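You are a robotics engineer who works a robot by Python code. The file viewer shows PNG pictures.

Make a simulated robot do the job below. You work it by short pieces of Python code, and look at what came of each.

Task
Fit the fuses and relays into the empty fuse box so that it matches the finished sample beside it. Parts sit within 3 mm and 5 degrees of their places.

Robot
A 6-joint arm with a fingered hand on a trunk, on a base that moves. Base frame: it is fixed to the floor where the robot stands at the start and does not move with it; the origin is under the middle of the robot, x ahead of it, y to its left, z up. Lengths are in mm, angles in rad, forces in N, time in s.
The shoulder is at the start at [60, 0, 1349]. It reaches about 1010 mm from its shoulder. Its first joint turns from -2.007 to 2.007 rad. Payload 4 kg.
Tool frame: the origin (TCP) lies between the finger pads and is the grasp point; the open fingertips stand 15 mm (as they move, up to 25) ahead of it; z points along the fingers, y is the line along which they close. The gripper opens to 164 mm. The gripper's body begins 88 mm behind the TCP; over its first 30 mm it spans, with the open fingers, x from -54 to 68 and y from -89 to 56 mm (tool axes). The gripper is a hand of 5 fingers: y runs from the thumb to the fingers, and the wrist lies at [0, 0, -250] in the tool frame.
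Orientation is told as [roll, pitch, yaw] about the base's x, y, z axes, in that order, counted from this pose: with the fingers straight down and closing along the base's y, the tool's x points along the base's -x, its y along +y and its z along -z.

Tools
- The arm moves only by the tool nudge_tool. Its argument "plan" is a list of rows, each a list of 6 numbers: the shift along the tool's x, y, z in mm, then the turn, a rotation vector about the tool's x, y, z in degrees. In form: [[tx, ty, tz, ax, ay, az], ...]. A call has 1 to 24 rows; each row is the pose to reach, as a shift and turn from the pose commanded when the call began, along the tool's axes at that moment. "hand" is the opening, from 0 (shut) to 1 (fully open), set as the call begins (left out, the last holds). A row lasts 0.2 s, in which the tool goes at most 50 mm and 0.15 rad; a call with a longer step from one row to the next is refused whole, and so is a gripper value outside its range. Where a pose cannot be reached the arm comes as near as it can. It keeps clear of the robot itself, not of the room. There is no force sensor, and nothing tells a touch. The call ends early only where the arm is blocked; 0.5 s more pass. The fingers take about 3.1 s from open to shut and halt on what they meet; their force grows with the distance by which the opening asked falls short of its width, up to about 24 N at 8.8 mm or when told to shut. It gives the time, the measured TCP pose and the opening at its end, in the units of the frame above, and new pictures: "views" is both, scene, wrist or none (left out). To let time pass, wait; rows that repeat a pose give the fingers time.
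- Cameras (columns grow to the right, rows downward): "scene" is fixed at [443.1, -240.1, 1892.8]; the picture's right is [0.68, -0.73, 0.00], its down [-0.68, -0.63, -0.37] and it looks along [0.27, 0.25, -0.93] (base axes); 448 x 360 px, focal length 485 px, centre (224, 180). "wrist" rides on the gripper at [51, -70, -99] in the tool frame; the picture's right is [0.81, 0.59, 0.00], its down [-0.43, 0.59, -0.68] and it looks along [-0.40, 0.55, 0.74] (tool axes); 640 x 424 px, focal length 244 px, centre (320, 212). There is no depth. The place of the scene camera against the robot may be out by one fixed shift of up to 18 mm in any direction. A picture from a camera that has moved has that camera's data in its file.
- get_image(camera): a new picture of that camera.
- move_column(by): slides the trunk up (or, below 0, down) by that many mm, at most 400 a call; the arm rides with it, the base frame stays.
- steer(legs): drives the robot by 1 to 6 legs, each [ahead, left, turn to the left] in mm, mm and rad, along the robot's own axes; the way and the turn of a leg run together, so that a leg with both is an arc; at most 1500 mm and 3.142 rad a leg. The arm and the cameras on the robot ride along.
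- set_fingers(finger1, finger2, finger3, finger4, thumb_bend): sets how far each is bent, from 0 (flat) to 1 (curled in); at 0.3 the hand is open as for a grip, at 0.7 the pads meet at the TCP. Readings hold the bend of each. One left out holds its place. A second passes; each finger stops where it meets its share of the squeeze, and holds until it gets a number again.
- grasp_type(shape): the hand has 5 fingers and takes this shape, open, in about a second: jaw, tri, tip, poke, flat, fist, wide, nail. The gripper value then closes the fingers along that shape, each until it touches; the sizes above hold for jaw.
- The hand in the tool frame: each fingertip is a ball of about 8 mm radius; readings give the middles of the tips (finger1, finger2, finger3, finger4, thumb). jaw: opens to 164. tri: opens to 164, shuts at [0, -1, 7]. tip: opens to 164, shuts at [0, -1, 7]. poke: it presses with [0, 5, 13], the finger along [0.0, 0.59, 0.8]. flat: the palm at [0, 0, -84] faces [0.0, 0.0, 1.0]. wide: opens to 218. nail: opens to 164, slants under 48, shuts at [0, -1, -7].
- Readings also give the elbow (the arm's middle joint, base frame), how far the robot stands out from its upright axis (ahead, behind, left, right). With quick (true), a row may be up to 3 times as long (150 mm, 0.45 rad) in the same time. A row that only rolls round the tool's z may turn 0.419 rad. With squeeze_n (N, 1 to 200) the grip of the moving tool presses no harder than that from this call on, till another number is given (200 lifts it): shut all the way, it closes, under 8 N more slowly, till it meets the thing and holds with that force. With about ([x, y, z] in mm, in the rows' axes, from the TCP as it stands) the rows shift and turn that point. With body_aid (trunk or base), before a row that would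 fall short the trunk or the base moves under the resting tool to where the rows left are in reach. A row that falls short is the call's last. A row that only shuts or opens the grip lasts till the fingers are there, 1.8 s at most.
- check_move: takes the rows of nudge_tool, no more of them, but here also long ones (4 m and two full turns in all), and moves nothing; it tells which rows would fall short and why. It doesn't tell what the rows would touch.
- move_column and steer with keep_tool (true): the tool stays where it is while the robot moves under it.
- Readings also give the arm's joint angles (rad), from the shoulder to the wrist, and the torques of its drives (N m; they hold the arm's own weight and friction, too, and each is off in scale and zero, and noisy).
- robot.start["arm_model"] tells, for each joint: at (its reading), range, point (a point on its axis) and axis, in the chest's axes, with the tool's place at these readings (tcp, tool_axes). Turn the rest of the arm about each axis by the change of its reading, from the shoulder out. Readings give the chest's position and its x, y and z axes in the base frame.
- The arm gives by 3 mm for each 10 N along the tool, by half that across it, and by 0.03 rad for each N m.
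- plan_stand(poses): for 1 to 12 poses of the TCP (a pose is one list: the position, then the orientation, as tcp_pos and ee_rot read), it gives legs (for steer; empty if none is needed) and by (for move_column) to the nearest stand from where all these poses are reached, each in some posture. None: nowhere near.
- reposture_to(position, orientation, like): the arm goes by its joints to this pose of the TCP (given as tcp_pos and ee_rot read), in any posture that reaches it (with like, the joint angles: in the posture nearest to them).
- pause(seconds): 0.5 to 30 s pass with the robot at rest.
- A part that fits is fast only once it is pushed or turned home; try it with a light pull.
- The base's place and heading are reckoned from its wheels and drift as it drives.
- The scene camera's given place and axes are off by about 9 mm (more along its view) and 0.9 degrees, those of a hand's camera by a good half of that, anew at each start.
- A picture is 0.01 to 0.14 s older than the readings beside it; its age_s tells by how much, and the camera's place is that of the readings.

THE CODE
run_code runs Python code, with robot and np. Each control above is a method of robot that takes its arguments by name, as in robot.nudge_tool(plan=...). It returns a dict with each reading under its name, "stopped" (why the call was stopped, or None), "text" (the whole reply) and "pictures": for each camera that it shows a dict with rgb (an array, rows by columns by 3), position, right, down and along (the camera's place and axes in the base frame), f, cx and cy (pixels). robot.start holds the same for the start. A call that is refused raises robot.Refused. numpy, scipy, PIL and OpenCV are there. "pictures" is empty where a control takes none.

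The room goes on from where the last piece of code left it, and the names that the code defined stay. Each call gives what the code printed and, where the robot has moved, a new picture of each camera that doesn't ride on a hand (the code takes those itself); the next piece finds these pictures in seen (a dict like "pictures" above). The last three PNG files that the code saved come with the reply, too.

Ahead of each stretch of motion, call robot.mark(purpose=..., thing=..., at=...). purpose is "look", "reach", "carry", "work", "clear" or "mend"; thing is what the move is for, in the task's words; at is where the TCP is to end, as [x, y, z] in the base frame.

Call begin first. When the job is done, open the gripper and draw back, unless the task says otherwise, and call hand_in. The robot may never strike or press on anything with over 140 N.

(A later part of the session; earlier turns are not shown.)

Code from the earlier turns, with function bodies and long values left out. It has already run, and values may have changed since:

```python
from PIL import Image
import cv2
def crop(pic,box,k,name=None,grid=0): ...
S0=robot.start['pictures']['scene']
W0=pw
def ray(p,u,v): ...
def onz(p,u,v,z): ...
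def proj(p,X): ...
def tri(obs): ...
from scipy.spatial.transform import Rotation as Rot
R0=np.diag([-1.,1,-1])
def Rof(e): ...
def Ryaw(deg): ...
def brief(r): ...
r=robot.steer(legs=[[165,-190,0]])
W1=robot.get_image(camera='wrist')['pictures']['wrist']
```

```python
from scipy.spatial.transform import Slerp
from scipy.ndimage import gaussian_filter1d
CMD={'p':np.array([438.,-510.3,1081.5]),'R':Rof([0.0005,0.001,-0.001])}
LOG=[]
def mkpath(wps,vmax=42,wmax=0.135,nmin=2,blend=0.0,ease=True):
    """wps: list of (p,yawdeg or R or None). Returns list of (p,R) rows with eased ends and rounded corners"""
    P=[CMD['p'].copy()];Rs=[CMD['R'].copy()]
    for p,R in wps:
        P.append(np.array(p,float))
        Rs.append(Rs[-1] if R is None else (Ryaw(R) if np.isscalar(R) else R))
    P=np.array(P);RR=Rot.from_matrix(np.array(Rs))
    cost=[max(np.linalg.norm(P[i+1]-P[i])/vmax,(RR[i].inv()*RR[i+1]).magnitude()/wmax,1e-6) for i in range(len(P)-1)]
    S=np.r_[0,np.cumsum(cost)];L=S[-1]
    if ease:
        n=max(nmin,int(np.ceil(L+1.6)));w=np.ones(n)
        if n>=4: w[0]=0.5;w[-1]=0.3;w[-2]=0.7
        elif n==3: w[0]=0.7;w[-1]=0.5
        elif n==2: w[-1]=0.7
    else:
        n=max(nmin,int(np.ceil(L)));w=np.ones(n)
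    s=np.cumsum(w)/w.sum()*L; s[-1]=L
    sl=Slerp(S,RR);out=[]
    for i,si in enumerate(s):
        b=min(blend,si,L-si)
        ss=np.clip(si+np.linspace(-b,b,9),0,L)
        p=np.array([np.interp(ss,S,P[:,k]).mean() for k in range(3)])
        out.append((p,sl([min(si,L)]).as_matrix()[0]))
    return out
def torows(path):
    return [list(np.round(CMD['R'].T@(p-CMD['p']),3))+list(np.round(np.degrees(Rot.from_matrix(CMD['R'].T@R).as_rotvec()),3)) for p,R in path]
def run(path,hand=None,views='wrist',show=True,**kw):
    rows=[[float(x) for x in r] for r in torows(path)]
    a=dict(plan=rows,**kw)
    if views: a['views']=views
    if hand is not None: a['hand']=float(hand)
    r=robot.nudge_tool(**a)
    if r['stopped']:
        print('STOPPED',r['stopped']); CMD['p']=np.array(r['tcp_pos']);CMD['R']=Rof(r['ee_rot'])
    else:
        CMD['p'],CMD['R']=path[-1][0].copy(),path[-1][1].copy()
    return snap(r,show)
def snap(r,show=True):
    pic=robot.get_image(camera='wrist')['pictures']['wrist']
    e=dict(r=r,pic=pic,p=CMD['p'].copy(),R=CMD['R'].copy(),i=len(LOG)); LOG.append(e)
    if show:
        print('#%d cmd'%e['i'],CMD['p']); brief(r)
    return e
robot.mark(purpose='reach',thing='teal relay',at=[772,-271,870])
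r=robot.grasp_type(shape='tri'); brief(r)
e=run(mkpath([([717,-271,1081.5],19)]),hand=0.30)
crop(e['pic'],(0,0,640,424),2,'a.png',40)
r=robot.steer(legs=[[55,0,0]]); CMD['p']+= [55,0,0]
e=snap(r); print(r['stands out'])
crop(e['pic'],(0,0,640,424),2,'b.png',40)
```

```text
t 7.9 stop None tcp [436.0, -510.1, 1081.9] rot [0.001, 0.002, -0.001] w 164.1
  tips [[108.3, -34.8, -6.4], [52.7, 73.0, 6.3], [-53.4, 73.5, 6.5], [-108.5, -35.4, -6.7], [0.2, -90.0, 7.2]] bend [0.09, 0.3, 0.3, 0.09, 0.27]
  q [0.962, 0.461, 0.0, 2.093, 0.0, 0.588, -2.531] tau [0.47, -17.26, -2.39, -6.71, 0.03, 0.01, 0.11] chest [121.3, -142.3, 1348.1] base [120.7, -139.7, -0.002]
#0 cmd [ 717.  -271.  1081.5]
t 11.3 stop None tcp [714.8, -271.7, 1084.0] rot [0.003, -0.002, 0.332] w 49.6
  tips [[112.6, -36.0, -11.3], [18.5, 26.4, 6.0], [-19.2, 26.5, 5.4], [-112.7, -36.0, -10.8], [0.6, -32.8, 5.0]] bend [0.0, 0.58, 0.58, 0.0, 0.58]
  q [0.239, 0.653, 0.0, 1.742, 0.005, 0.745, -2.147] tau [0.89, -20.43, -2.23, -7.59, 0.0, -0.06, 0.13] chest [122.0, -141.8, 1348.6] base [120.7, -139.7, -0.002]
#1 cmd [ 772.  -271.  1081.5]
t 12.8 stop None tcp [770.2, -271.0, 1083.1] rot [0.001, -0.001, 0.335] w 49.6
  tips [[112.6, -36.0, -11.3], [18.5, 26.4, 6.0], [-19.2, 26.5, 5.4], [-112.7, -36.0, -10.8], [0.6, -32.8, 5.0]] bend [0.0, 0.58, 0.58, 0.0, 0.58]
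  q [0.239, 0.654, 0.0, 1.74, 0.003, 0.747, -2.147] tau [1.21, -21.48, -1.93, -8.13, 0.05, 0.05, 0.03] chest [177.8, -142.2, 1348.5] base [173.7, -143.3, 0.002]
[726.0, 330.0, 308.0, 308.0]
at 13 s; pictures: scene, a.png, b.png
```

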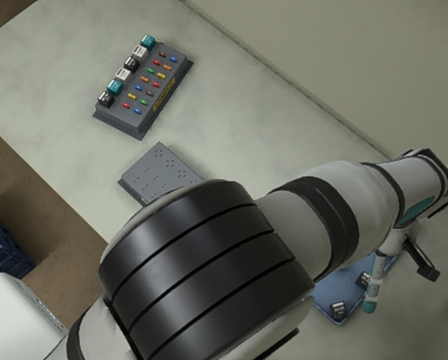

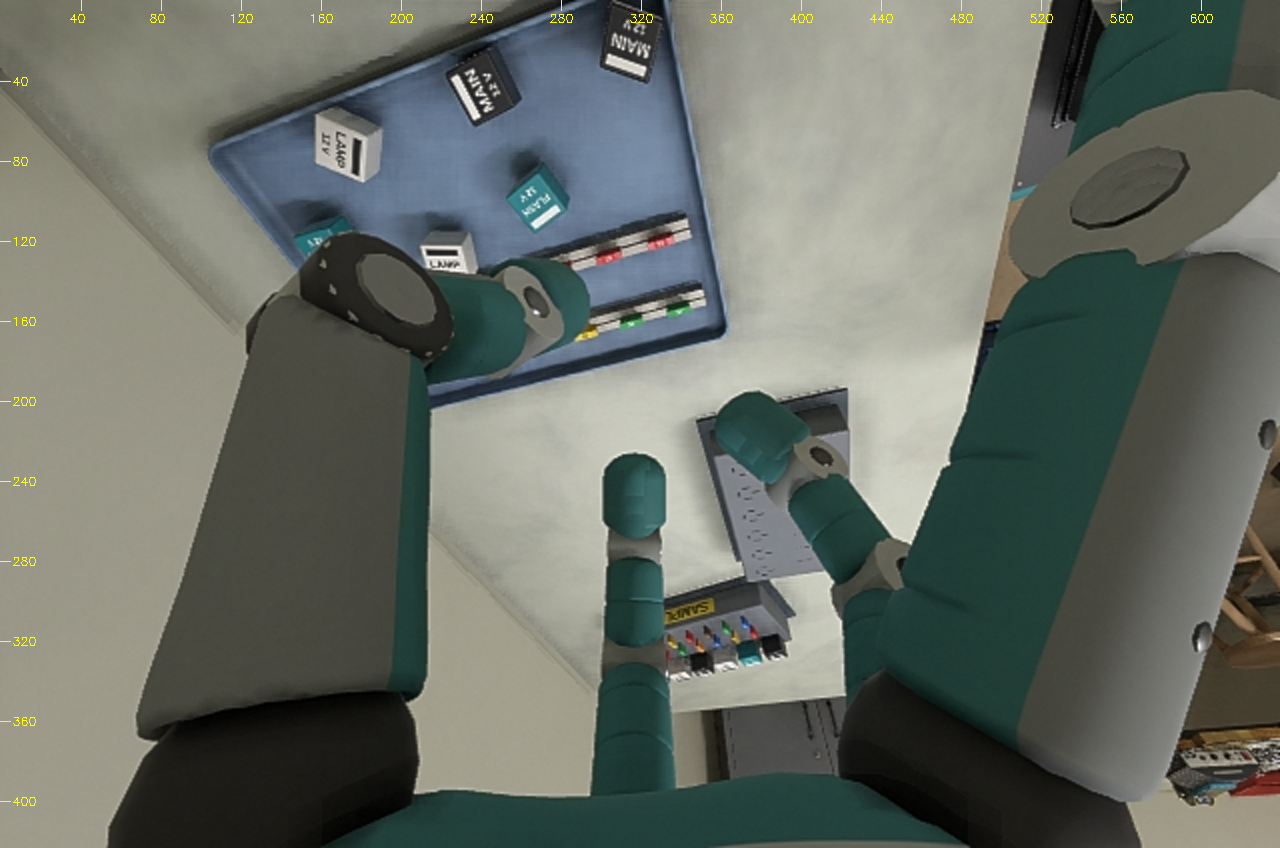

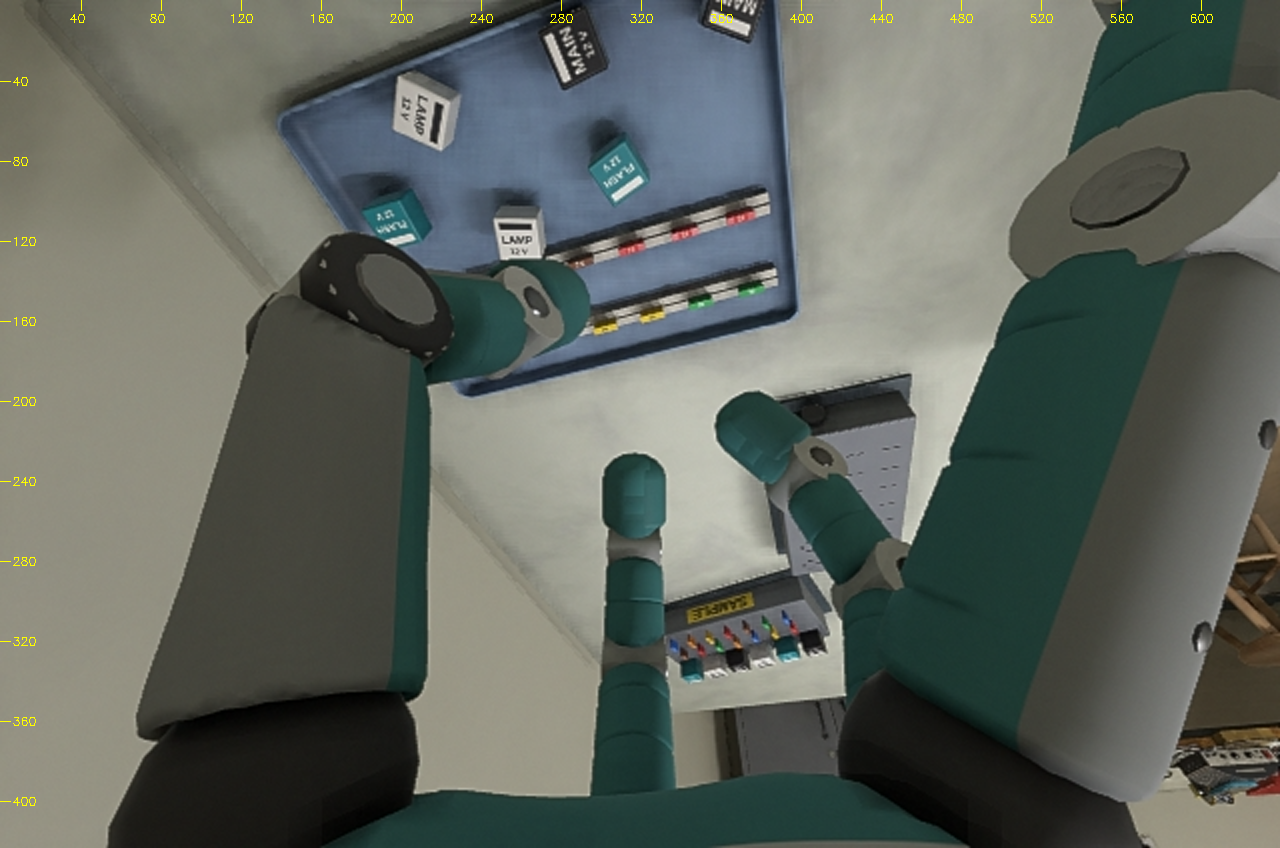

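```python
r=robot.move_column(by=-140); CMD['p']+=[0,0,-140]
e=snap(r)
crop(e['pic'],(0,0,640,424),2,'a.png',40)
np.set_printoptions(precision=4)
for e in LOG:
    p=e['pic']; Rc=np.array([p['right'],p['down'],p['along']]).T
    Rt=Rof(e['r']['ee_rot'])
    print(Rt.T@(p['position']-np.array(e['r']['tcp_pos'])), e['R'].T@(p['position']-e['p']));print((Rt.T@Rc).T)
np.set_printoptions(precision=2)
print(LOG[-1]['r']['text'])
```

```text
#2 cmd [ 772.  -271.   941.5]
t 15.1 stop None tcp [770.5, -270.2, 943.4] rot [0.001, -0.003, 0.335] w 49.6
  tips [[112.6, -36.0, -11.3], [18.5, 26.4, 6.0], [-19.2, 26.5, 5.4], [-112.7, -36.0, -10.8], [0.6, -32.8, 5.0]] bend [0.0, 0.58, 0.58, 0.0, 0.58]
  q [0.239, 0.654, 0.0, 1.74, 0.003, 0.745, -2.147] tau [1.13, -20.83, -2.14, -8.67, 0.08, -0.03, 0.05] chest [177.1, -141.7, 1208.8] base [173.7, -143.3, 0.002]
[ 49.7022 -70.1905 -98.4106] [  52.1792  -70.4504 -100.6   ]
[[ 0.8092  0.5874  0.    ]
 [-0.4324  0.5957 -0.677 ]
 [-0.3977  0.5478  0.736 ]]
[ 48.549  -69.6868 -98.7183] [  50.1129  -69.3639 -100.2   ]
[[ 0.8084  0.5886 -0.0034]
 [-0.4348  0.5932 -0.6776]
 [-0.3968  0.5491  0.7354]]
[ 50.3361 -69.3115 -99.8208] [  51.5575  -68.3377 -101.5   ]
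[[ 0.8081  0.589  -0.0014]
 [-0.4346  0.5946 -0.6764]
 [-0.3977  0.5472  0.7365]]
time: 15.1
tcp_pos: [770.5, -270.2, 943.4]
ee_rot: [0.001, -0.003, 0.335]
gripper_width: 49.6
shape: tri
bend: [0.0, 0.58, 0.58, 0.0, 0.58]
fingertips: [[112.6, -36.0, -11.3], [18.5, 26.4, 6.0], [-19.2, 26.5, 5.4], [-112.7, -36.0, -10.8], [0.6, -32.8, 5.0]]
joint angles: [0.239, 0.654, 0.0, 1.74, 0.003, 0.745, -2.147]
joint torques: [1.13, -20.83, -2.14, -8.67, 0.08, -0.03, 0.05]
elbow: [474.2, -203.6, 1463.7]
trunk travel left (down, up): [-737.0, 253.0]
robot x, y, heading: [173.7, -143.3, 0.002]
stands out: [725.0, 330.0, 308.0, 308.0]
chest position: [177.1, -141.7, 1208.8]
chest axes: [[1.0, 0.0, -0.0017], [0.0, 1.0, -0.0003], [0.0017, 0.0003, 1.0]]
at 15 s; pictures: scene, a.png
```

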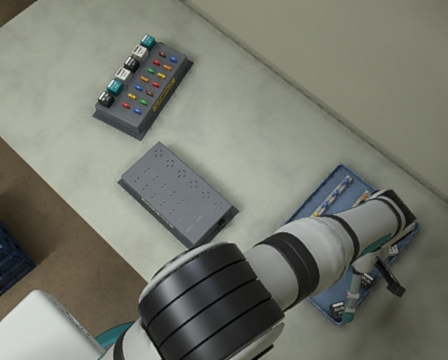

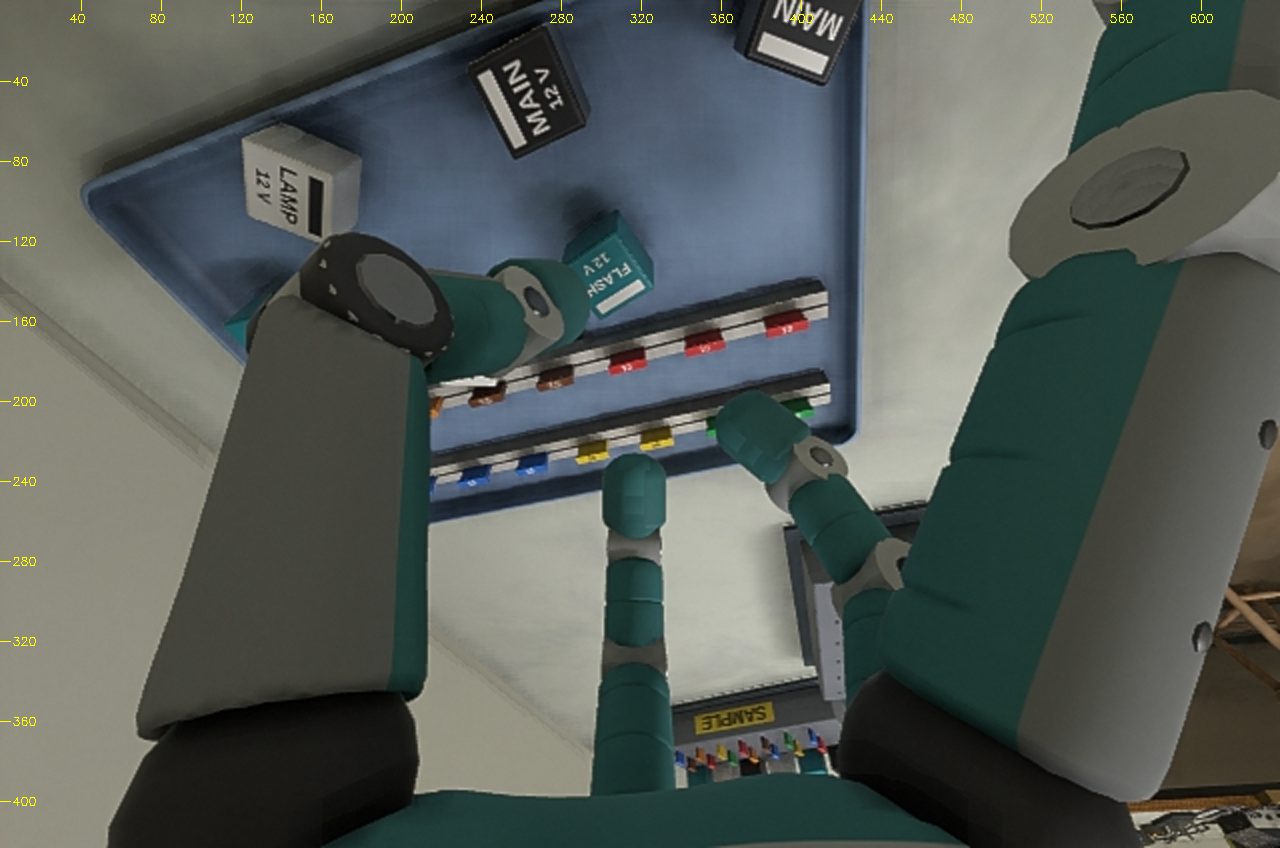

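```python
np.set_printoptions(precision=4)
p=LOG[0]['r']['pictures']['wrist']; Rc=np.array([p['right'],p['down'],p['along']]).T; Rt=Rof(LOG[0]['r']['ee_rot'])
print(p['position'],LOG[0]['pic']['position'],Rt.T@(p['position']-np.array(LOG[0]['r']['tcp_pos'])),(Rt.T@Rc).T)
Rc=np.array([W0['right'],W0['down'],W0['along']]).T; Rt=Rof(robot.start['ee_rot']); print(Rt.T@(W0['position']-np.array(robot.start['tcp_pos'])),(Rt.T@Rc).T)
np.set_printoptions(precision=2)
def orth(M):
    U,_,V=np.linalg.svd(M); return U@V
RC0=orth(np.array([[0.8085,0.5885,0],[-0.4337,0.5945,-0.677],[-0.3975,0.548,0.736]]).T); PC0=np.array([50.7,-69.8,-99.])
camT=dict(position=PC0,right=RC0[:,0],down=RC0[:,1],along=RC0[:,2],f=243.6,cx=319.5,cy=211.5)
e=LOG[2]
a=crop(e['pic'],(230,90,430,290),6,None,10)
for t in e['r']['fingertips']:
    uv=proj(camT,t); z=(np.array(t)-PC0)@RC0[:,2]; print(t,uv,z,8*243.6/z)
    cv2.circle(a,(int((uv[0]-230+.5)*6),int((uv[1]-90+.5)*6)),int(8*243.6/z*6),(255,0,0),1)
Image.fromarray(a).save('a.png')
crop(e['pic'],(225,5,345,170),7,'b.png',10)
```

```text
[ 690.6 -354.6 1182.1] [ 690.6 -354.6 1182.1] [ 49.7022 -70.1905 -98.4106] [[ 0.8092  0.5874  0.    ]
 [-0.4324  0.5957 -0.677 ]
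 [-0.3977  0.5478  0.736 ]]
[ 51.2691 -69.0488 -99.1   ] [[ 0.808   0.5892 -0.0025]
 [-0.4345  0.5929 -0.6781]
 [-0.3981  0.549   0.735 ]]
[112.6, -36.0, -11.3] [610.87 -64.11] 58.42209586030905 33.35724217528424
[18.5, 26.4, 6.0] [371.54 211.65] 142.77961205001597 13.649007529991968
[-19.2, 26.5, 5.4] [319.62 237.65] 157.39630047429665 12.381485423275533
[-112.7, -36.0, -10.8] [135.24 262.72] 148.45290280558243 13.127395713859475
[0.6, -32.8, 5.0] [280.26 155.81] 116.74372692654576 16.692974015007845
at 15 s; pictures: a.png, b.png
```

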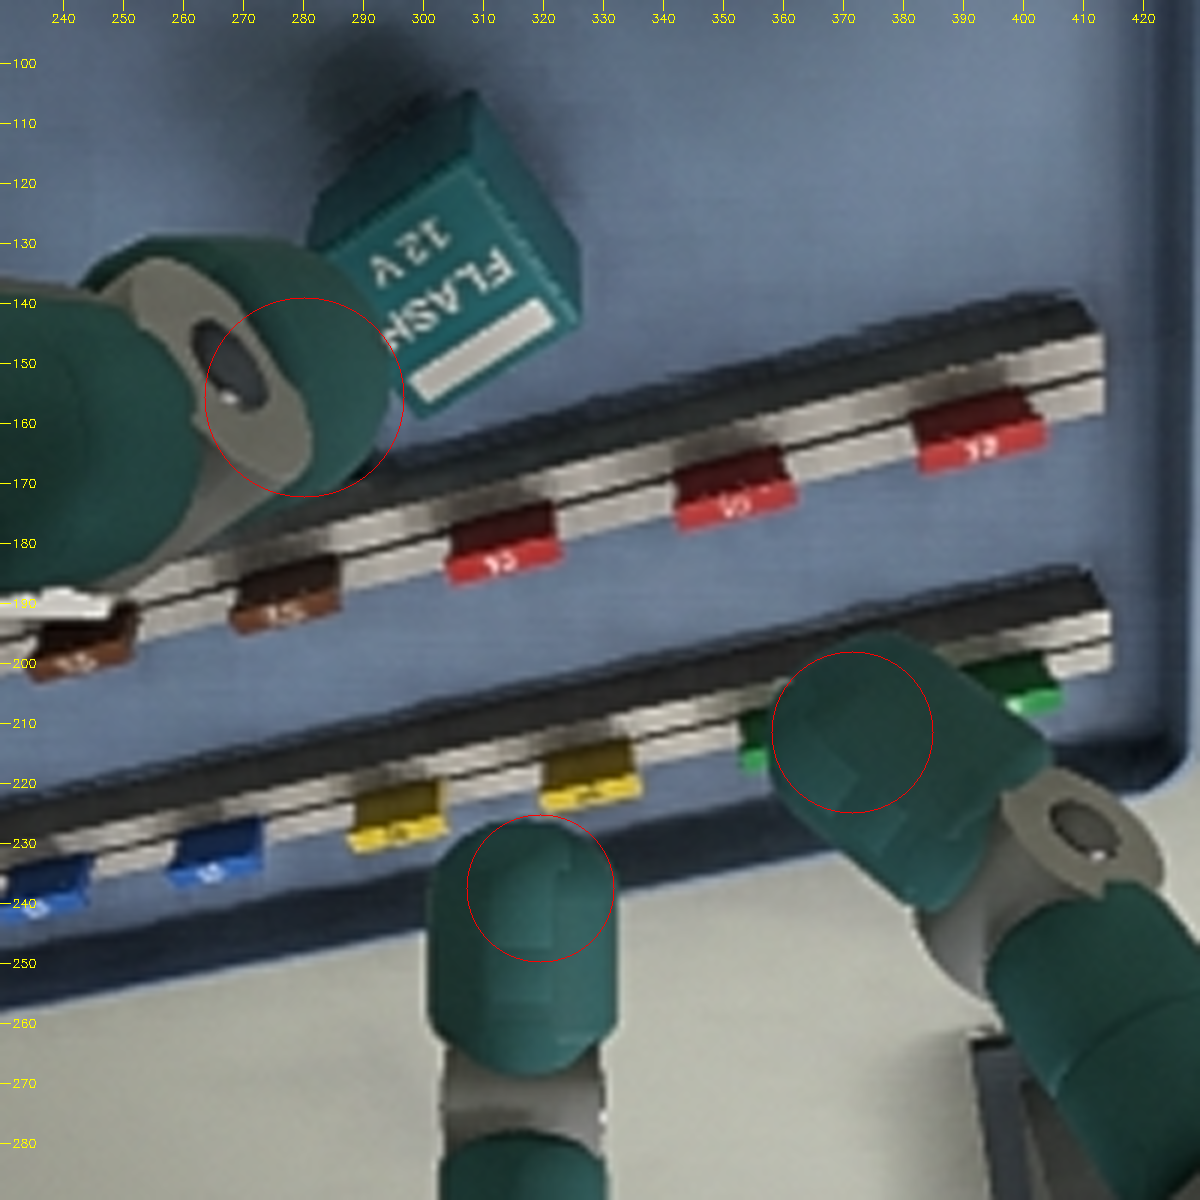

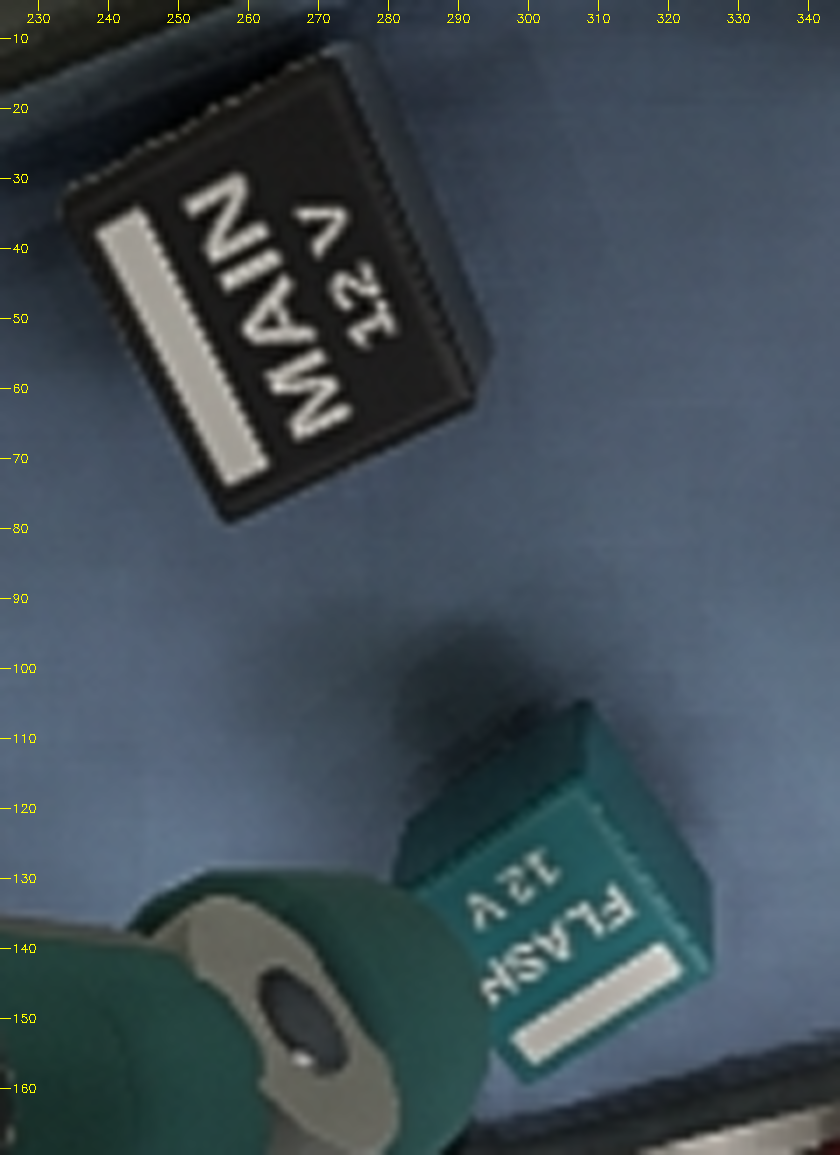

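```python
crop(LOG[1]['pic'],(260,0,345,110),10,'a.png',5)
crop(LOG[0]['pic'],(215,15,300,125),10,'b.png',5)
crop(LOG[1]['pic'],(280,85,400,175),10,'c.png',5)
```

```text
at 15 s; pictures: a.png, b.png, c.png
```

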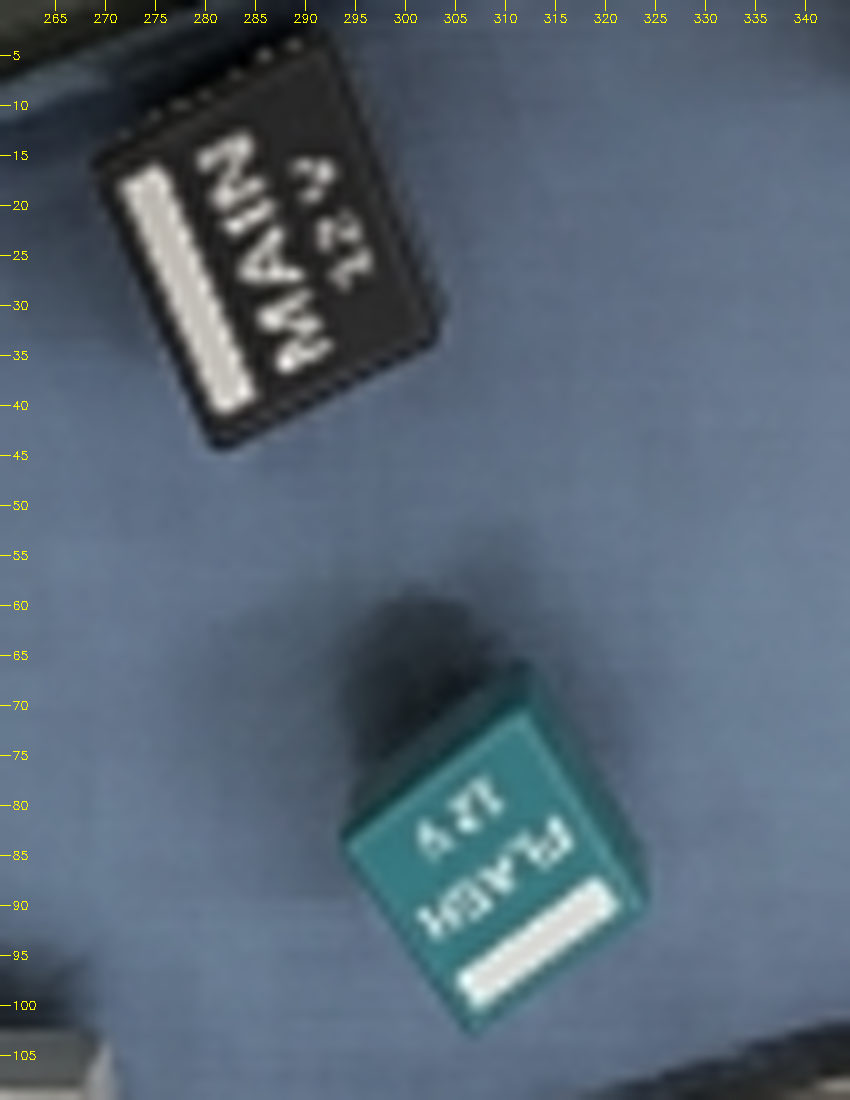

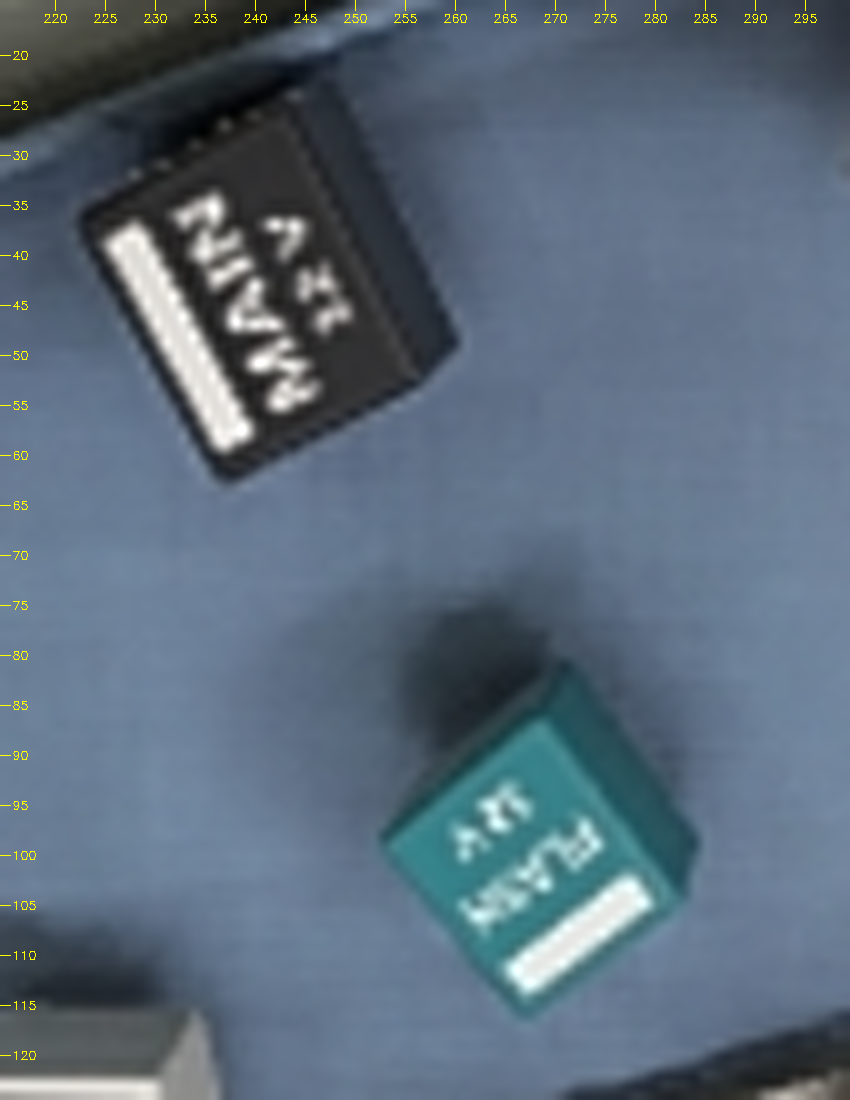

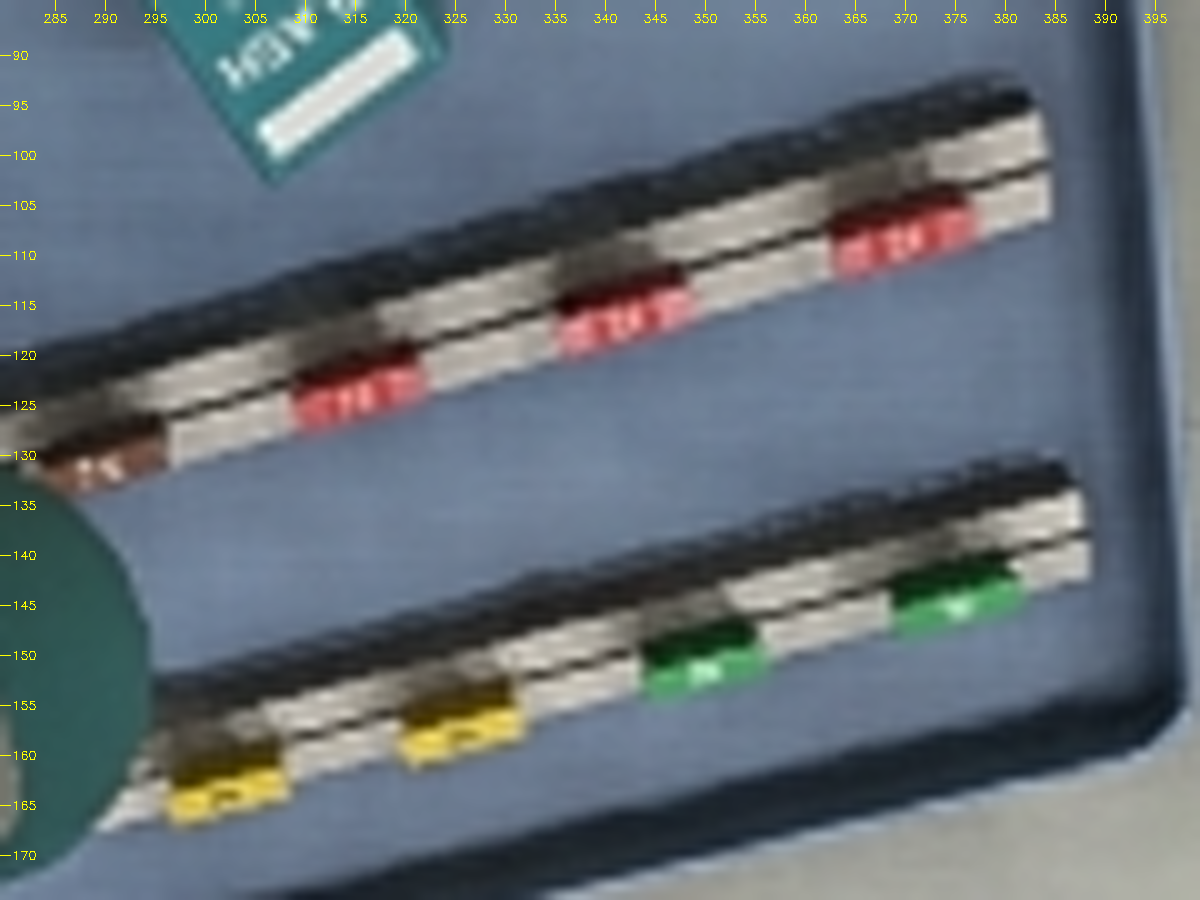

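```python
def P_(e):
    p=dict(e['pic']); p['cx']=319.5;p['cy']=211.5; return p
A,B,C=P_(LOG[0]),P_(LOG[1]),P_(LOG[2])
pts={
't_c1':[(A,269,86),(B,312,70.2),(C,307.5,117)],
't_c2':[(A,283.5,104.5),(B,324.7,90),(C,326.3,143.5)],
't_c3':[(A,267,116.7),(B,306.8,103.5),(C,300,159.7)],
't_c4':[(A,252.2,98.7),(B,293.3,83.7)],
't_bot1':[(A,271.3,80.2),(B,312.3,65.5),(C,308.3,104.3)],
'ts1':[(A,277.5,101.3),(B,319,86.7),(C,319.5,138.8)],
'ts2':[(A,280,105.2),(B,321.7,90.5),(C,322.3,143.2)],
'ts3':[(A,267.2,114.3),(B,307.3,100.8),(C,300.3,157.2)],
'ts4':[(A,264.7,110.7),(B,304.8,97.2),(C,297.3,153.2)],
'bs1':[(A,228.2,36.3),(B,275.3,15.5),(C,244.8,33.7)],
'bs2':[(A,224.5,38.3),(B,271.3,17.7),(C,238,37.3)],
'bs3':[(A,236.3,60),(B,281,41.3),(C,257,74.3)],
'bs4':[(A,240,58),(B,285.2,39.3),(C,263.3,71)],
'b_c':[(A,237,63.5),(B,281.3,45),(C,257,79.8)],
'b_c2':[(A,256.5,53),(B,303.5,34),(C,292.7,62.3)],
'rail2a':[(B,383.7,95.3),(C,413.5,144.7)],
'rail2b':[(B,384.7,106),(C,413.7,157.8)],
'rail1a':[(B,387.7,133.3),(C,414.5,190.7)],
'red1a':[(B,377.5,109),(C,404,163.7)],
'red1b':[(B,363.3,112.7),(C,382.7,169)],
'red3b':[(B,309,128.3),(C,304,187.3)],
}
X={}
for k,o in pts.items():
    X[k],res=tri(o); print(k,X[k],np.array(res).ravel())
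for a,b in [('t_c1','t_c2'),('t_c2','t_c3'),('ts1','ts2'),('ts2','ts3'),('bs1','bs2'),('bs2','bs3'),('b_c','b_c2'),('red1a','red1b')]: print(a,b,np.linalg.norm(X[a]-X[b]))
```

```text
t_c1 [ 775.1  -286.9   862.06] [ 0.1  0.3  0.1 -0.3 -0.4 -0. ]
t_c2 [ 767.34 -261.23  859.98] [-0.1  0.1 -0.1 -0.1  0.2 -0.1]
t_c3 [ 793.65 -252.9   859.89] [ 0.5  0.1 -0.2 -0.4 -0.4  0.5]
t_c4 [ 801.15 -279.97  863.1 ] [ 0.1  0.2 -0.1 -0.2]
t_bot1 [ 775.47 -287.05  837.13] [ 0.4  0.2 -0.1 -0.7 -0.5  0.7]
ts1 [ 772.19 -267.55  861.95] [ 0.3  0.1  0.4 -0.4 -1.   0.3]
ts2 [ 771.02 -262.18  860.64] [ 0.4 -0.3 -0.2 -0.3 -0.5  0.7]
ts3 [ 791.69 -256.37  862.02] [ 0.3  0.2 -0.2 -0.3 -0.1  0.2]
ts4 [ 792.61 -261.69  863.44] [ 0.2  0.4  0.2 -0.4 -0.5 -0.1]
bs1 [ 795.89 -345.14  860.84] [ 0.4 -0.2  0.  -0.5 -0.8  1.1]
bs2 [ 800.59 -344.74  861.12] [ 0.4 -0.2 -0.1 -0.5 -0.6  1.1]
bs3 [ 799.18 -322.87  859.78] [ 0.5 -0.3 -0.  -0.2 -0.8  0.8]
bs4 [ 794.06 -323.4   860.2 ] [ 0.4 -0.2 -0.1 -0.4 -0.6  0.9]
b_c [ 800.36 -319.67  859.81] [ 0.3 -0.3 -0.2 -0.2 -0.2  0.8]
b_c2 [ 773.1  -322.63  863.32] [ 0.4 -0.2 -0.  -0.8 -0.7  1.5]
rail2a [ 694.76 -225.94  838.32] [ 0.3 -0.3 -0.5  0.3]
rail2b [ 694.83 -210.98  836.93] [ 0.3 -0.3 -0.5  0.3]
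rail1a [ 695.3  -169.51  836.57] [ 0.2 -0.1 -0.3  0.1]
red1a [ 706.03 -213.66  846.32] [ 0.3 -0.2 -0.5  0.2]
red1b [ 725.63 -215.    848.18] [ 0.1 -0.1 -0.2  0.1]
red3b [ 803.62 -214.91  846.28] [-0.1 -0.   0.  -0. ]
t_c1 t_c2 26.90217759967861
t_c2 t_c3 27.595291840339538
ts1 ts2 5.6418477147852535
ts2 ts3 21.516235661197566
bs1 bs2 4.726839478745166
bs2 bs3 21.952173497962967
b_c b_c2 27.641918562234096
red1a red1b 19.72900785757485
at 15 s; pictures: none, as the robot has not moved
```

```python
from scipy.optimize import least_squares
from scipy.ndimage import map_coordinates
F=243.6;CX=319.5;CY=211.5
def TT(R,p):
    T=np.eye(4);T[:3,:3]=R;T[:3,3]=p;return T
def inv(T): return TT(T[:3,:3].T,-T[:3,:3].T@T[:3,3])
def dT(x): return TT(Rot.from_rotvec(np.radians(x[3:6])).as_matrix(),x[:3])
def app(T,X): return np.asarray(X)@T[:3,:3].T+T[:3,3]
def Tz(x,y,z,yaw): return TT(Rot.from_euler('z',yaw,degrees=True).as_matrix(),[x,y,z])
TC0=TT(RC0,PC0); TC=TC0.copy()
def tool_read(e):
    p=e['pic'];Tc=TT(orth(np.array([p['right'],p['down'],p['along']]).T),p['position']); return Tc@inv(TC0)
def pj(Xc): return np.stack([CX+F*Xc[...,0]/Xc[...,2],CY+F*Xc[...,1]/Xc[...,2]],-1)
def img(e,n=3):
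    if 'im' not in e: e['im']=e['pic']['rgb'].astype(np.float32)
    return e['im']
def finger_spheres(e):
    S=[]
    for k,t in enumerate(e['r']['fingertips']):
        t=np.array(t);u=np.r_[t[:2]/np.linalg.norm(t[:2]),0];r=np.linalg.norm(t[:2])
        if k in(0,3): pl=[t,u*48+[0,0,-90]]
        else: pl=[t,t+u*2+[0,0,-14],t+u*(0.55*(60-r))+[0,0,-42],u*52+[0,0,-90]]
        for a,b in zip(pl[:-1],pl[1:]):
            for s in np.linspace(0,1,7): S.append(a+(b-a)*s)
    return np.array(S)
def occluded(e,Xc,rad=11.8):
    S=app(inv(TC),finger_spheres(e));d=Xc/np.linalg.norm(Xc,axis=1,keepdims=True)
    t=d@S.T;dist=np.sqrt(np.maximum((S**2).sum(1)[None]-t**2,0))
    return ((dist<rad)&(t<np.linalg.norm(Xc,axis=1)[:,None]+1)).any(1)
# segment: (A,B,[face normals; visible if any faces camera], polarity(+1: brighter toward 'inside' point), inside point, weight)
def samples(segs,Tco,step=1.5,trim=1.2):
    cam=inv(Tco)[:3,3];out=[]
    for i,s in enumerate(segs):
        A_,B_=np.array(s[0],float),np.array(s[1],float)
        if s[2] is not None and not any(np.dot(n,cam-A_)/np.linalg.norm(cam-A_)>0.08 for n in s[2]): continue
        Xc=app(Tco,[A_,B_])
        if Xc[:,2].min()<20: continue
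        uv=pj(Xc);L=np.linalg.norm(uv[1]-uv[0])
        if L<2*trim+0.3: continue
        n=max(1,int((L-2*trim)/step)+1)
        ts=np.linspace(trim/L,1-trim/L,n) if n>1 else [0.5]
        out+=[(i,t) for t in ts]
    return np.array([o[0] for o in out],int),np.array([o[1] for o in out])
def segpts(segs,idx,t):
    A_=np.array([s[0] for s in segs],float)[idx];B_=np.array([s[1] for s in segs],float)[idx]
    return A_+(B_-A_)*t[:,None],B_-A_
def measure(e,segs,Tco,rng=3.,step=1.5,thr=4.,occl=None):
    idx,t=samples(segs,Tco,step)
    if len(idx)==0: return None
    X,D=segpts(segs,idx,t);Xc=app(Tco,X);uv=pj(Xc)
    tg=pj(app(Tco,X+D*1e-3))-uv;tg/=np.linalg.norm(tg,axis=1,keepdims=True);nm=np.stack([-tg[:,1],tg[:,0]],1)
    ok=(uv[:,0]>4)&(uv[:,0]<635)&(uv[:,1]>4)&(uv[:,1]<419)&~occluded(e,Xc)
    if occl is not None: ok&=~occl(Xc)
    pol=np.array([s[3] for s in segs],float)[idx]
    ins=np.array([s[4] if s[4] is not None else s[0] for s in segs],float)[idx]
    sg=np.sign(((pj(app(Tco,ins))-uv)*nm).sum(1))*pol
    ss=np.arange(-rng-1,rng+1.01,0.25);im=img(e)
    prof=0
    for o in(-0.6,0,0.6):
        Q=uv[:,None]+nm[:,None]*ss[None,:,None]+tg[:,None]*o
        prof=prof+cv2.remap(im,Q[...,0].astype(np.float32),Q[...,1].astype(np.float32),cv2.INTER_CUBIC)/3
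    g=gaussian_filter1d(prof,1.6,axis=1,order=1)*4
    mag=np.where(pol[:,None]!=0,np.maximum(g.mean(2)*sg[:,None],0),np.sqrt((g**2).mean(2)))
    pk=np.zeros_like(mag,bool);pk[:,1:-1]=(mag[:,1:-1]>=mag[:,2:])&(mag[:,1:-1]>mag[:,:-2]);pk&=np.abs(ss)[None]<=rng
    sc=np.where(pk,np.sqrt(mag)*np.exp(-0.5*(ss/(0.8*rng))**2)[None],0);j=np.clip(sc.argmax(1),1,len(ss)-2);k=np.arange(len(j))
    a,b,c=mag[k,j-1],mag[k,j],mag[k,j+1];ok&=(sc[k,j]>0)&(b>thr)
    off=ss[j]+0.25*0.5*(a-c)/np.minimum(a-2*b+c,-1e-6)
    w=np.array([s[5] for s in segs],float)[idx]*np.clip(b/15,0.3,1)
    return dict(idx=idx[ok],t=t[ok],q=(uv+nm*off[:,None])[ok],n=nm[ok],w=w[ok])
def resid(m,segs,Tco):
    X,_=segpts(segs,m['idx'],m['t']);return ((pj(app(Tco,X))-m['q'])*m['n']).sum(1)*m['w']
def rob(r,c=0.4): return np.sign(r)*c*np.sqrt(np.log1p((r/c)**2))
def rect(x0,x1,y0,y1,z,pol,w,nrm=((0,0,1),)):
    c=[(x0,y0,z),(x1,y0,z),(x1,y1,z),(x0,y1,z)];m=((x0+x1)/2,(y0+y1)/2,z)
    return [(c[i],c[(i+1)%4],nrm,pol,m,w) for i in range(4)]
def cuboid(a,b,z0,z1,wt=1,wv=1,wb=1):
    c=[(-a,-b),(a,-b),(a,b),(-a,b)];N=[(0,-1,0),(1,0,0),(0,1,0),(-1,0,0)];S=[]
    for i in range(4):
        p,q=c[i],c[(i+1)%4]
        S.append((p+(z1,),q+(z1,),[(0,0,1)],0,None,wt))
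        if wb: S.append((p+(z0,),q+(z0,),[N[i]],0,None,wb))
        if wv: S.append((p+(z0,),p+(z1,),[N[i],N[i-1]],0,None,wv))
    return S
RS=dict(a=13.8,h=25.,sx=11.,y0=6.8,y1=11.6)
def relay_segs(kind,s=None):
    s=s or RS
    return cuboid(s['a'],s['a'],-s['h'],0,0.6,0.5,0.5)+rect(-s['sx'],s['sx'],s['y0'],s['y1'],0,-1 if kind=='white' else 1,1)
def draw(e,items,box,k,name=None,ms=None):
    a=crop(e['pic'],box,k,None,10)
    f=lambda uv:(int(round((uv[0]-box[0]+.5)*k*16)),int(round((uv[1]-box[1]+.5)*k*16)))
    for segs,Tco,col in items:
        cam=inv(Tco)[:3,3]
        for s in segs:
            if s[2] is not None and not any(np.dot(n,cam-np.array(s[0]))>0 for n in s[2]): continue
            Xc=app(Tco,[s[0],s[1]])
            if Xc[:,2].min()<20: continue
            uv=pj(Xc);cv2.line(a,f(uv[0]),f(uv[1]),col,1,cv2.LINE_AA,4)
    for m in ms or []:
        if m is not None:
            for q in m['q']: cv2.circle(a,f(q),20,(255,255,0),-1,cv2.LINE_AA,4)
    if name: Image.fromarray(a).save(name)
    return a
def fit(e,segs,Tto,free=(0,1,2,3,4,5),sig=(5,5,5,5,5,5),rngs=(5,3,2,1.5,1.5),occl=None,Tprior=None):
    """pose of object in the tool frame; increments in the object's own axes"""
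    T0=Tto.copy() if Tprior is None else Tprior;Ci=inv(TC);free=list(free);sig=np.array(sig,float)
    D=inv(T0)@Tto;x=np.r_[D[:3,3],np.degrees(Rot.from_matrix(D[:3,:3]).as_rotvec())]
    def mk(y):
        z=x.copy();z[free]=y;return T0@dT(z)
    for rg in rngs:
        m=measure(e,segs,Ci@mk(x[free]),rg,occl=occl)
        s=least_squares(lambda y:np.r_[rob(resid(m,segs,Ci@mk(y)),max(0.35,rg/5))/0.5,y/sig[free]],x[free]);x[free]=s.x
    T=mk(x[free]);r=resid(m,segs,Ci@T)/m['w']
    return T,dict(m=m,med=np.median(np.abs(r)),n=len(r),sd=np.sqrt(np.diag(np.linalg.inv(s.jac.T@s.jac))),x=x)
def pose_str(T):
    rv=Rot.from_matrix(T[:3,:3]).as_euler('xyz',degrees=True);return '%s rpy %s'%(np.round(T[:3,3],2),np.round(rv,2))
REL={'tealB':Tz(784.3,-270.2,861.5,17),'blackA':Tz(788,-334.5,861.5,-86)}
e=LOG[2];Tt=tool_read(e);items=[];ms=[]
for k,T in REL.items():
    T2,inf=fit(e,relay_segs(k[:-1]),inv(Tt)@T,free=(0,1,2,5));print(k,pose_str(Tt@T2),inf['med'],inf['n'],inf['sd'])
    items.append((relay_segs(k[:-1]),inv(TC)@T2,(255,0,0)));ms.append(inf['m'])
draw(e,items,(225,5,345,170),7,'a.png',ms);
```

```text
tealB [ 784.61 -269.1   857.84] rpy [-0.    0.   16.46] 0.17437434061314755 138 [0.31 0.44 1.1  0.54]
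blackA [ 786.98 -335.75  862.98] rpy [  0.     0.   -85.06] 0.19622958310042088 225 [0.07 0.14 0.51 0.26]
at 15 s; pictures: a.png
```

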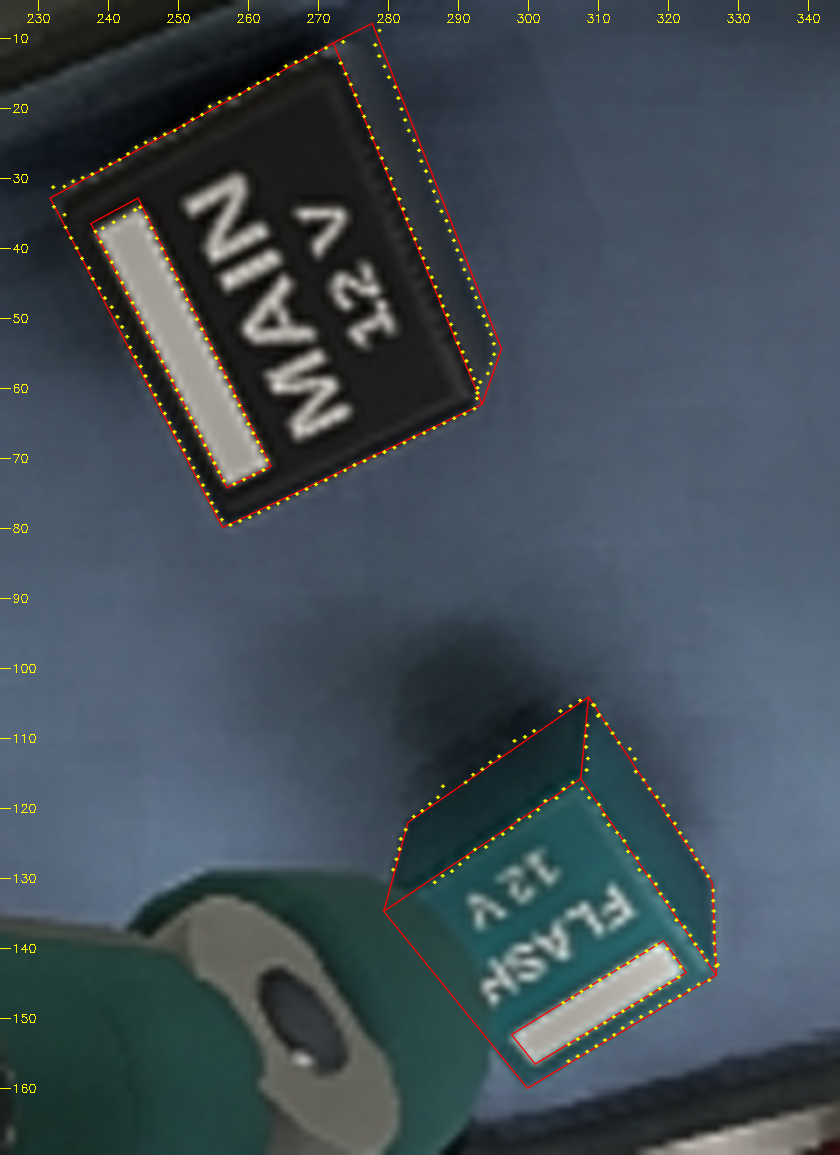

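```python
PAR={};PRI={}
def par(n,x0,sig): PAR[n]=np.array(x0,float).copy();PRI[n]=(np.array(x0,float).copy(),np.array(sig,float)*np.ones(len(x0)))
par('cam',[0]*6,[3,3,3,.5,.5,.5])
par('rs',[14,25,11,6.8,11.6,1.0],[.02,1,.5,.5,.5,.5])
par('fs',[9.6,2.6,10.5],[.3,.3,2])
par('tray',[861.5,847.5,837,38],[5,5,5,.3])
def relay_segs(kind,s=None):
    a,h,sx,y0,y1,b=PAR['rs'] if s is None else s
    return cuboid(a,a,-h,-b,0.6,0.3,0.4)+rect(-sx,sx,y0,y1,0,-1 if kind=='white' else 1,1)
def fuse_segs(s=None,wb=0):
    a,b,h=PAR['fs'] if s is None else s
    return cuboid(a,b,-h,0,1,0.6,wb)
OBJ={}
def add_relay(n,x,y,yaw):
    par(n,[x,y,yaw],[10,10,10])
    OBJ[n]=dict(blocks=[n,'tray','rs'],T=lambda P,n=n:Tz(P[n][0],P[n][1],P['tray'][0],P[n][2]),segs=lambda P,n=n:relay_segs(n[:-1],P['rs']))
def add_fuse(n,x,y):
    par(n,[x,y,0,0],[10,10,2,0.3])
    OBJ[n]=dict(blocks=[n,'tray','fs'],T=lambda P,n=n:Tz(P[n][0],P[n][1],P['tray'][1]+P[n][3],P[n][2]),segs=lambda P:fuse_segs(P['fs']))
def Tview(i,P=None): return LOG[i]['Tr']@dT((P or PAR)['v%d'%i])
def add_view(i):
    e=LOG[i];e['Tr']=tool_read(e);par('v%d'%i,[0]*6,[1,1,1,.12,.12,.12])
def Tco_(i,o,P=None):
    P=P or PAR;Cc=TC0@dT(P['cam'])
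    if OBJ[o].get('hand'): return inv(Cc)@OBJ[o]['T'](P)
    return inv(Tview(i,P)@Cc)@OBJ[o]['T'](P)
MEAS={};EXTRA={}
def meas(i,o,rng=2.,occl=None):
    m=measure(LOG[i],OBJ[o]['segs'](PAR),Tco_(i,o),rng,occl=occl)
    if m is not None and len(m['t'])>=6: MEAS[(i,o)]=m
    else: MEAS.pop((i,o),None)
def solve(keys=None,free=None,it=5,c=0.4,extra=None):
    global TC
    keys=list(MEAS) if keys is None else [k for k in keys if k in MEAS]
    terms=[]
    for (i,o) in keys:
        m=MEAS[(i,o)];bl=['cam']+OBJ[o]['blocks']+([] if OBJ[o].get('hand') else ['v%d'%i])
        terms.append((bl,lambda P,i=i,o=o,m=m:resid(m,OBJ[o]['segs'](P),Tco_(i,o,P)),True))
    for k,(bl,fn) in (EXTRA if extra is None else extra).items(): terms.append((bl,fn,False))
    names=sorted({b for t in terms for b in t[0] if free is None or b in free});off={};N=0
    for n in names: off[n]=N;N+=len(PAR[n])
    for _ in range(it):
        H=np.zeros((N,N));g=np.zeros(N)
        for n in names:
            s=slice(off[n],off[n]+len(PAR[n]));w=1/PRI[n][1]**2;H[s,s]+=np.diag(w);g[s]+=w*(PAR[n]-PRI[n][0])
        for bl,fn,rb in terms:
            bl=[b for b in bl if b in off]
            if not bl: continue
            r0=fn(PAR);J=[];ix=[]
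            for b in bl:
                for j in range(len(PAR[b])):
                    PAR[b][j]+=1e-4;J.append((fn(PAR)-r0)/1e-4);PAR[b][j]-=1e-4;ix.append(off[b]+j)
            J=np.array(J).T;w=1/(1+(r0/c)**2)/0.6**2 if rb else np.ones(len(r0))
            H[np.ix_(ix,ix)]+=J.T@(J*w[:,None]);g[ix]+=J.T@(w*r0)
        d=-np.linalg.solve(H,g)
        for n in names: PAR[n]+=d[off[n]:off[n]+len(PAR[n])]
        if np.abs(d).max()<0.01: break
    TC=TC0@dT(PAR['cam']);sd=np.sqrt(np.diag(np.linalg.inv(H)))
    return {n:sd[off[n]:off[n]+len(PAR[n])] for n in names}
def show(i,objs,box,k,name):
    return draw(LOG[i],[(OBJ[o]['segs'](PAR),Tco_(i,o),(255,0,0)) for o in objs],box,k,name,[MEAS.get((i,o)) for o in objs])
for i in range(3): add_view(i)
# scene -> wrist frame shift from two relays
sc={k:onz(S0,u,v,868) for k,(u,v) in dict(tealA=(387,216),whiteA=(355.5,230.5),whiteB=(391,248),tealB=(340.5,261.5),blackA=(366.5,280),blackB=(339.5,310)).items()}
sh=(np.array([784.5,-269.6])-sc['tealB'][:2]+np.array([787,-335.5])-sc['blackA'][:2])/2;print(sh)
for k,y in dict(tealA=2,whiteA=167,whiteB=57,tealB=16.5,blackA=-85,blackB=-36).items(): add_relay(k,*(sc[k][:2]+sh),y)
for j in range(7):
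    add_fuse('f2_%d'%j,716+38*j,-217.5); add_fuse('f1_%d'%j,716+38*j,-162)
RELS=list(sc)
show(1,list(OBJ),(130,0,420,200),4.5,'a.png');show(2,list(OBJ),(100,0,440,260),4,'b.png');
```

```text
[8.16 0.88]
at 15 s; pictures: a.png, b.png
```

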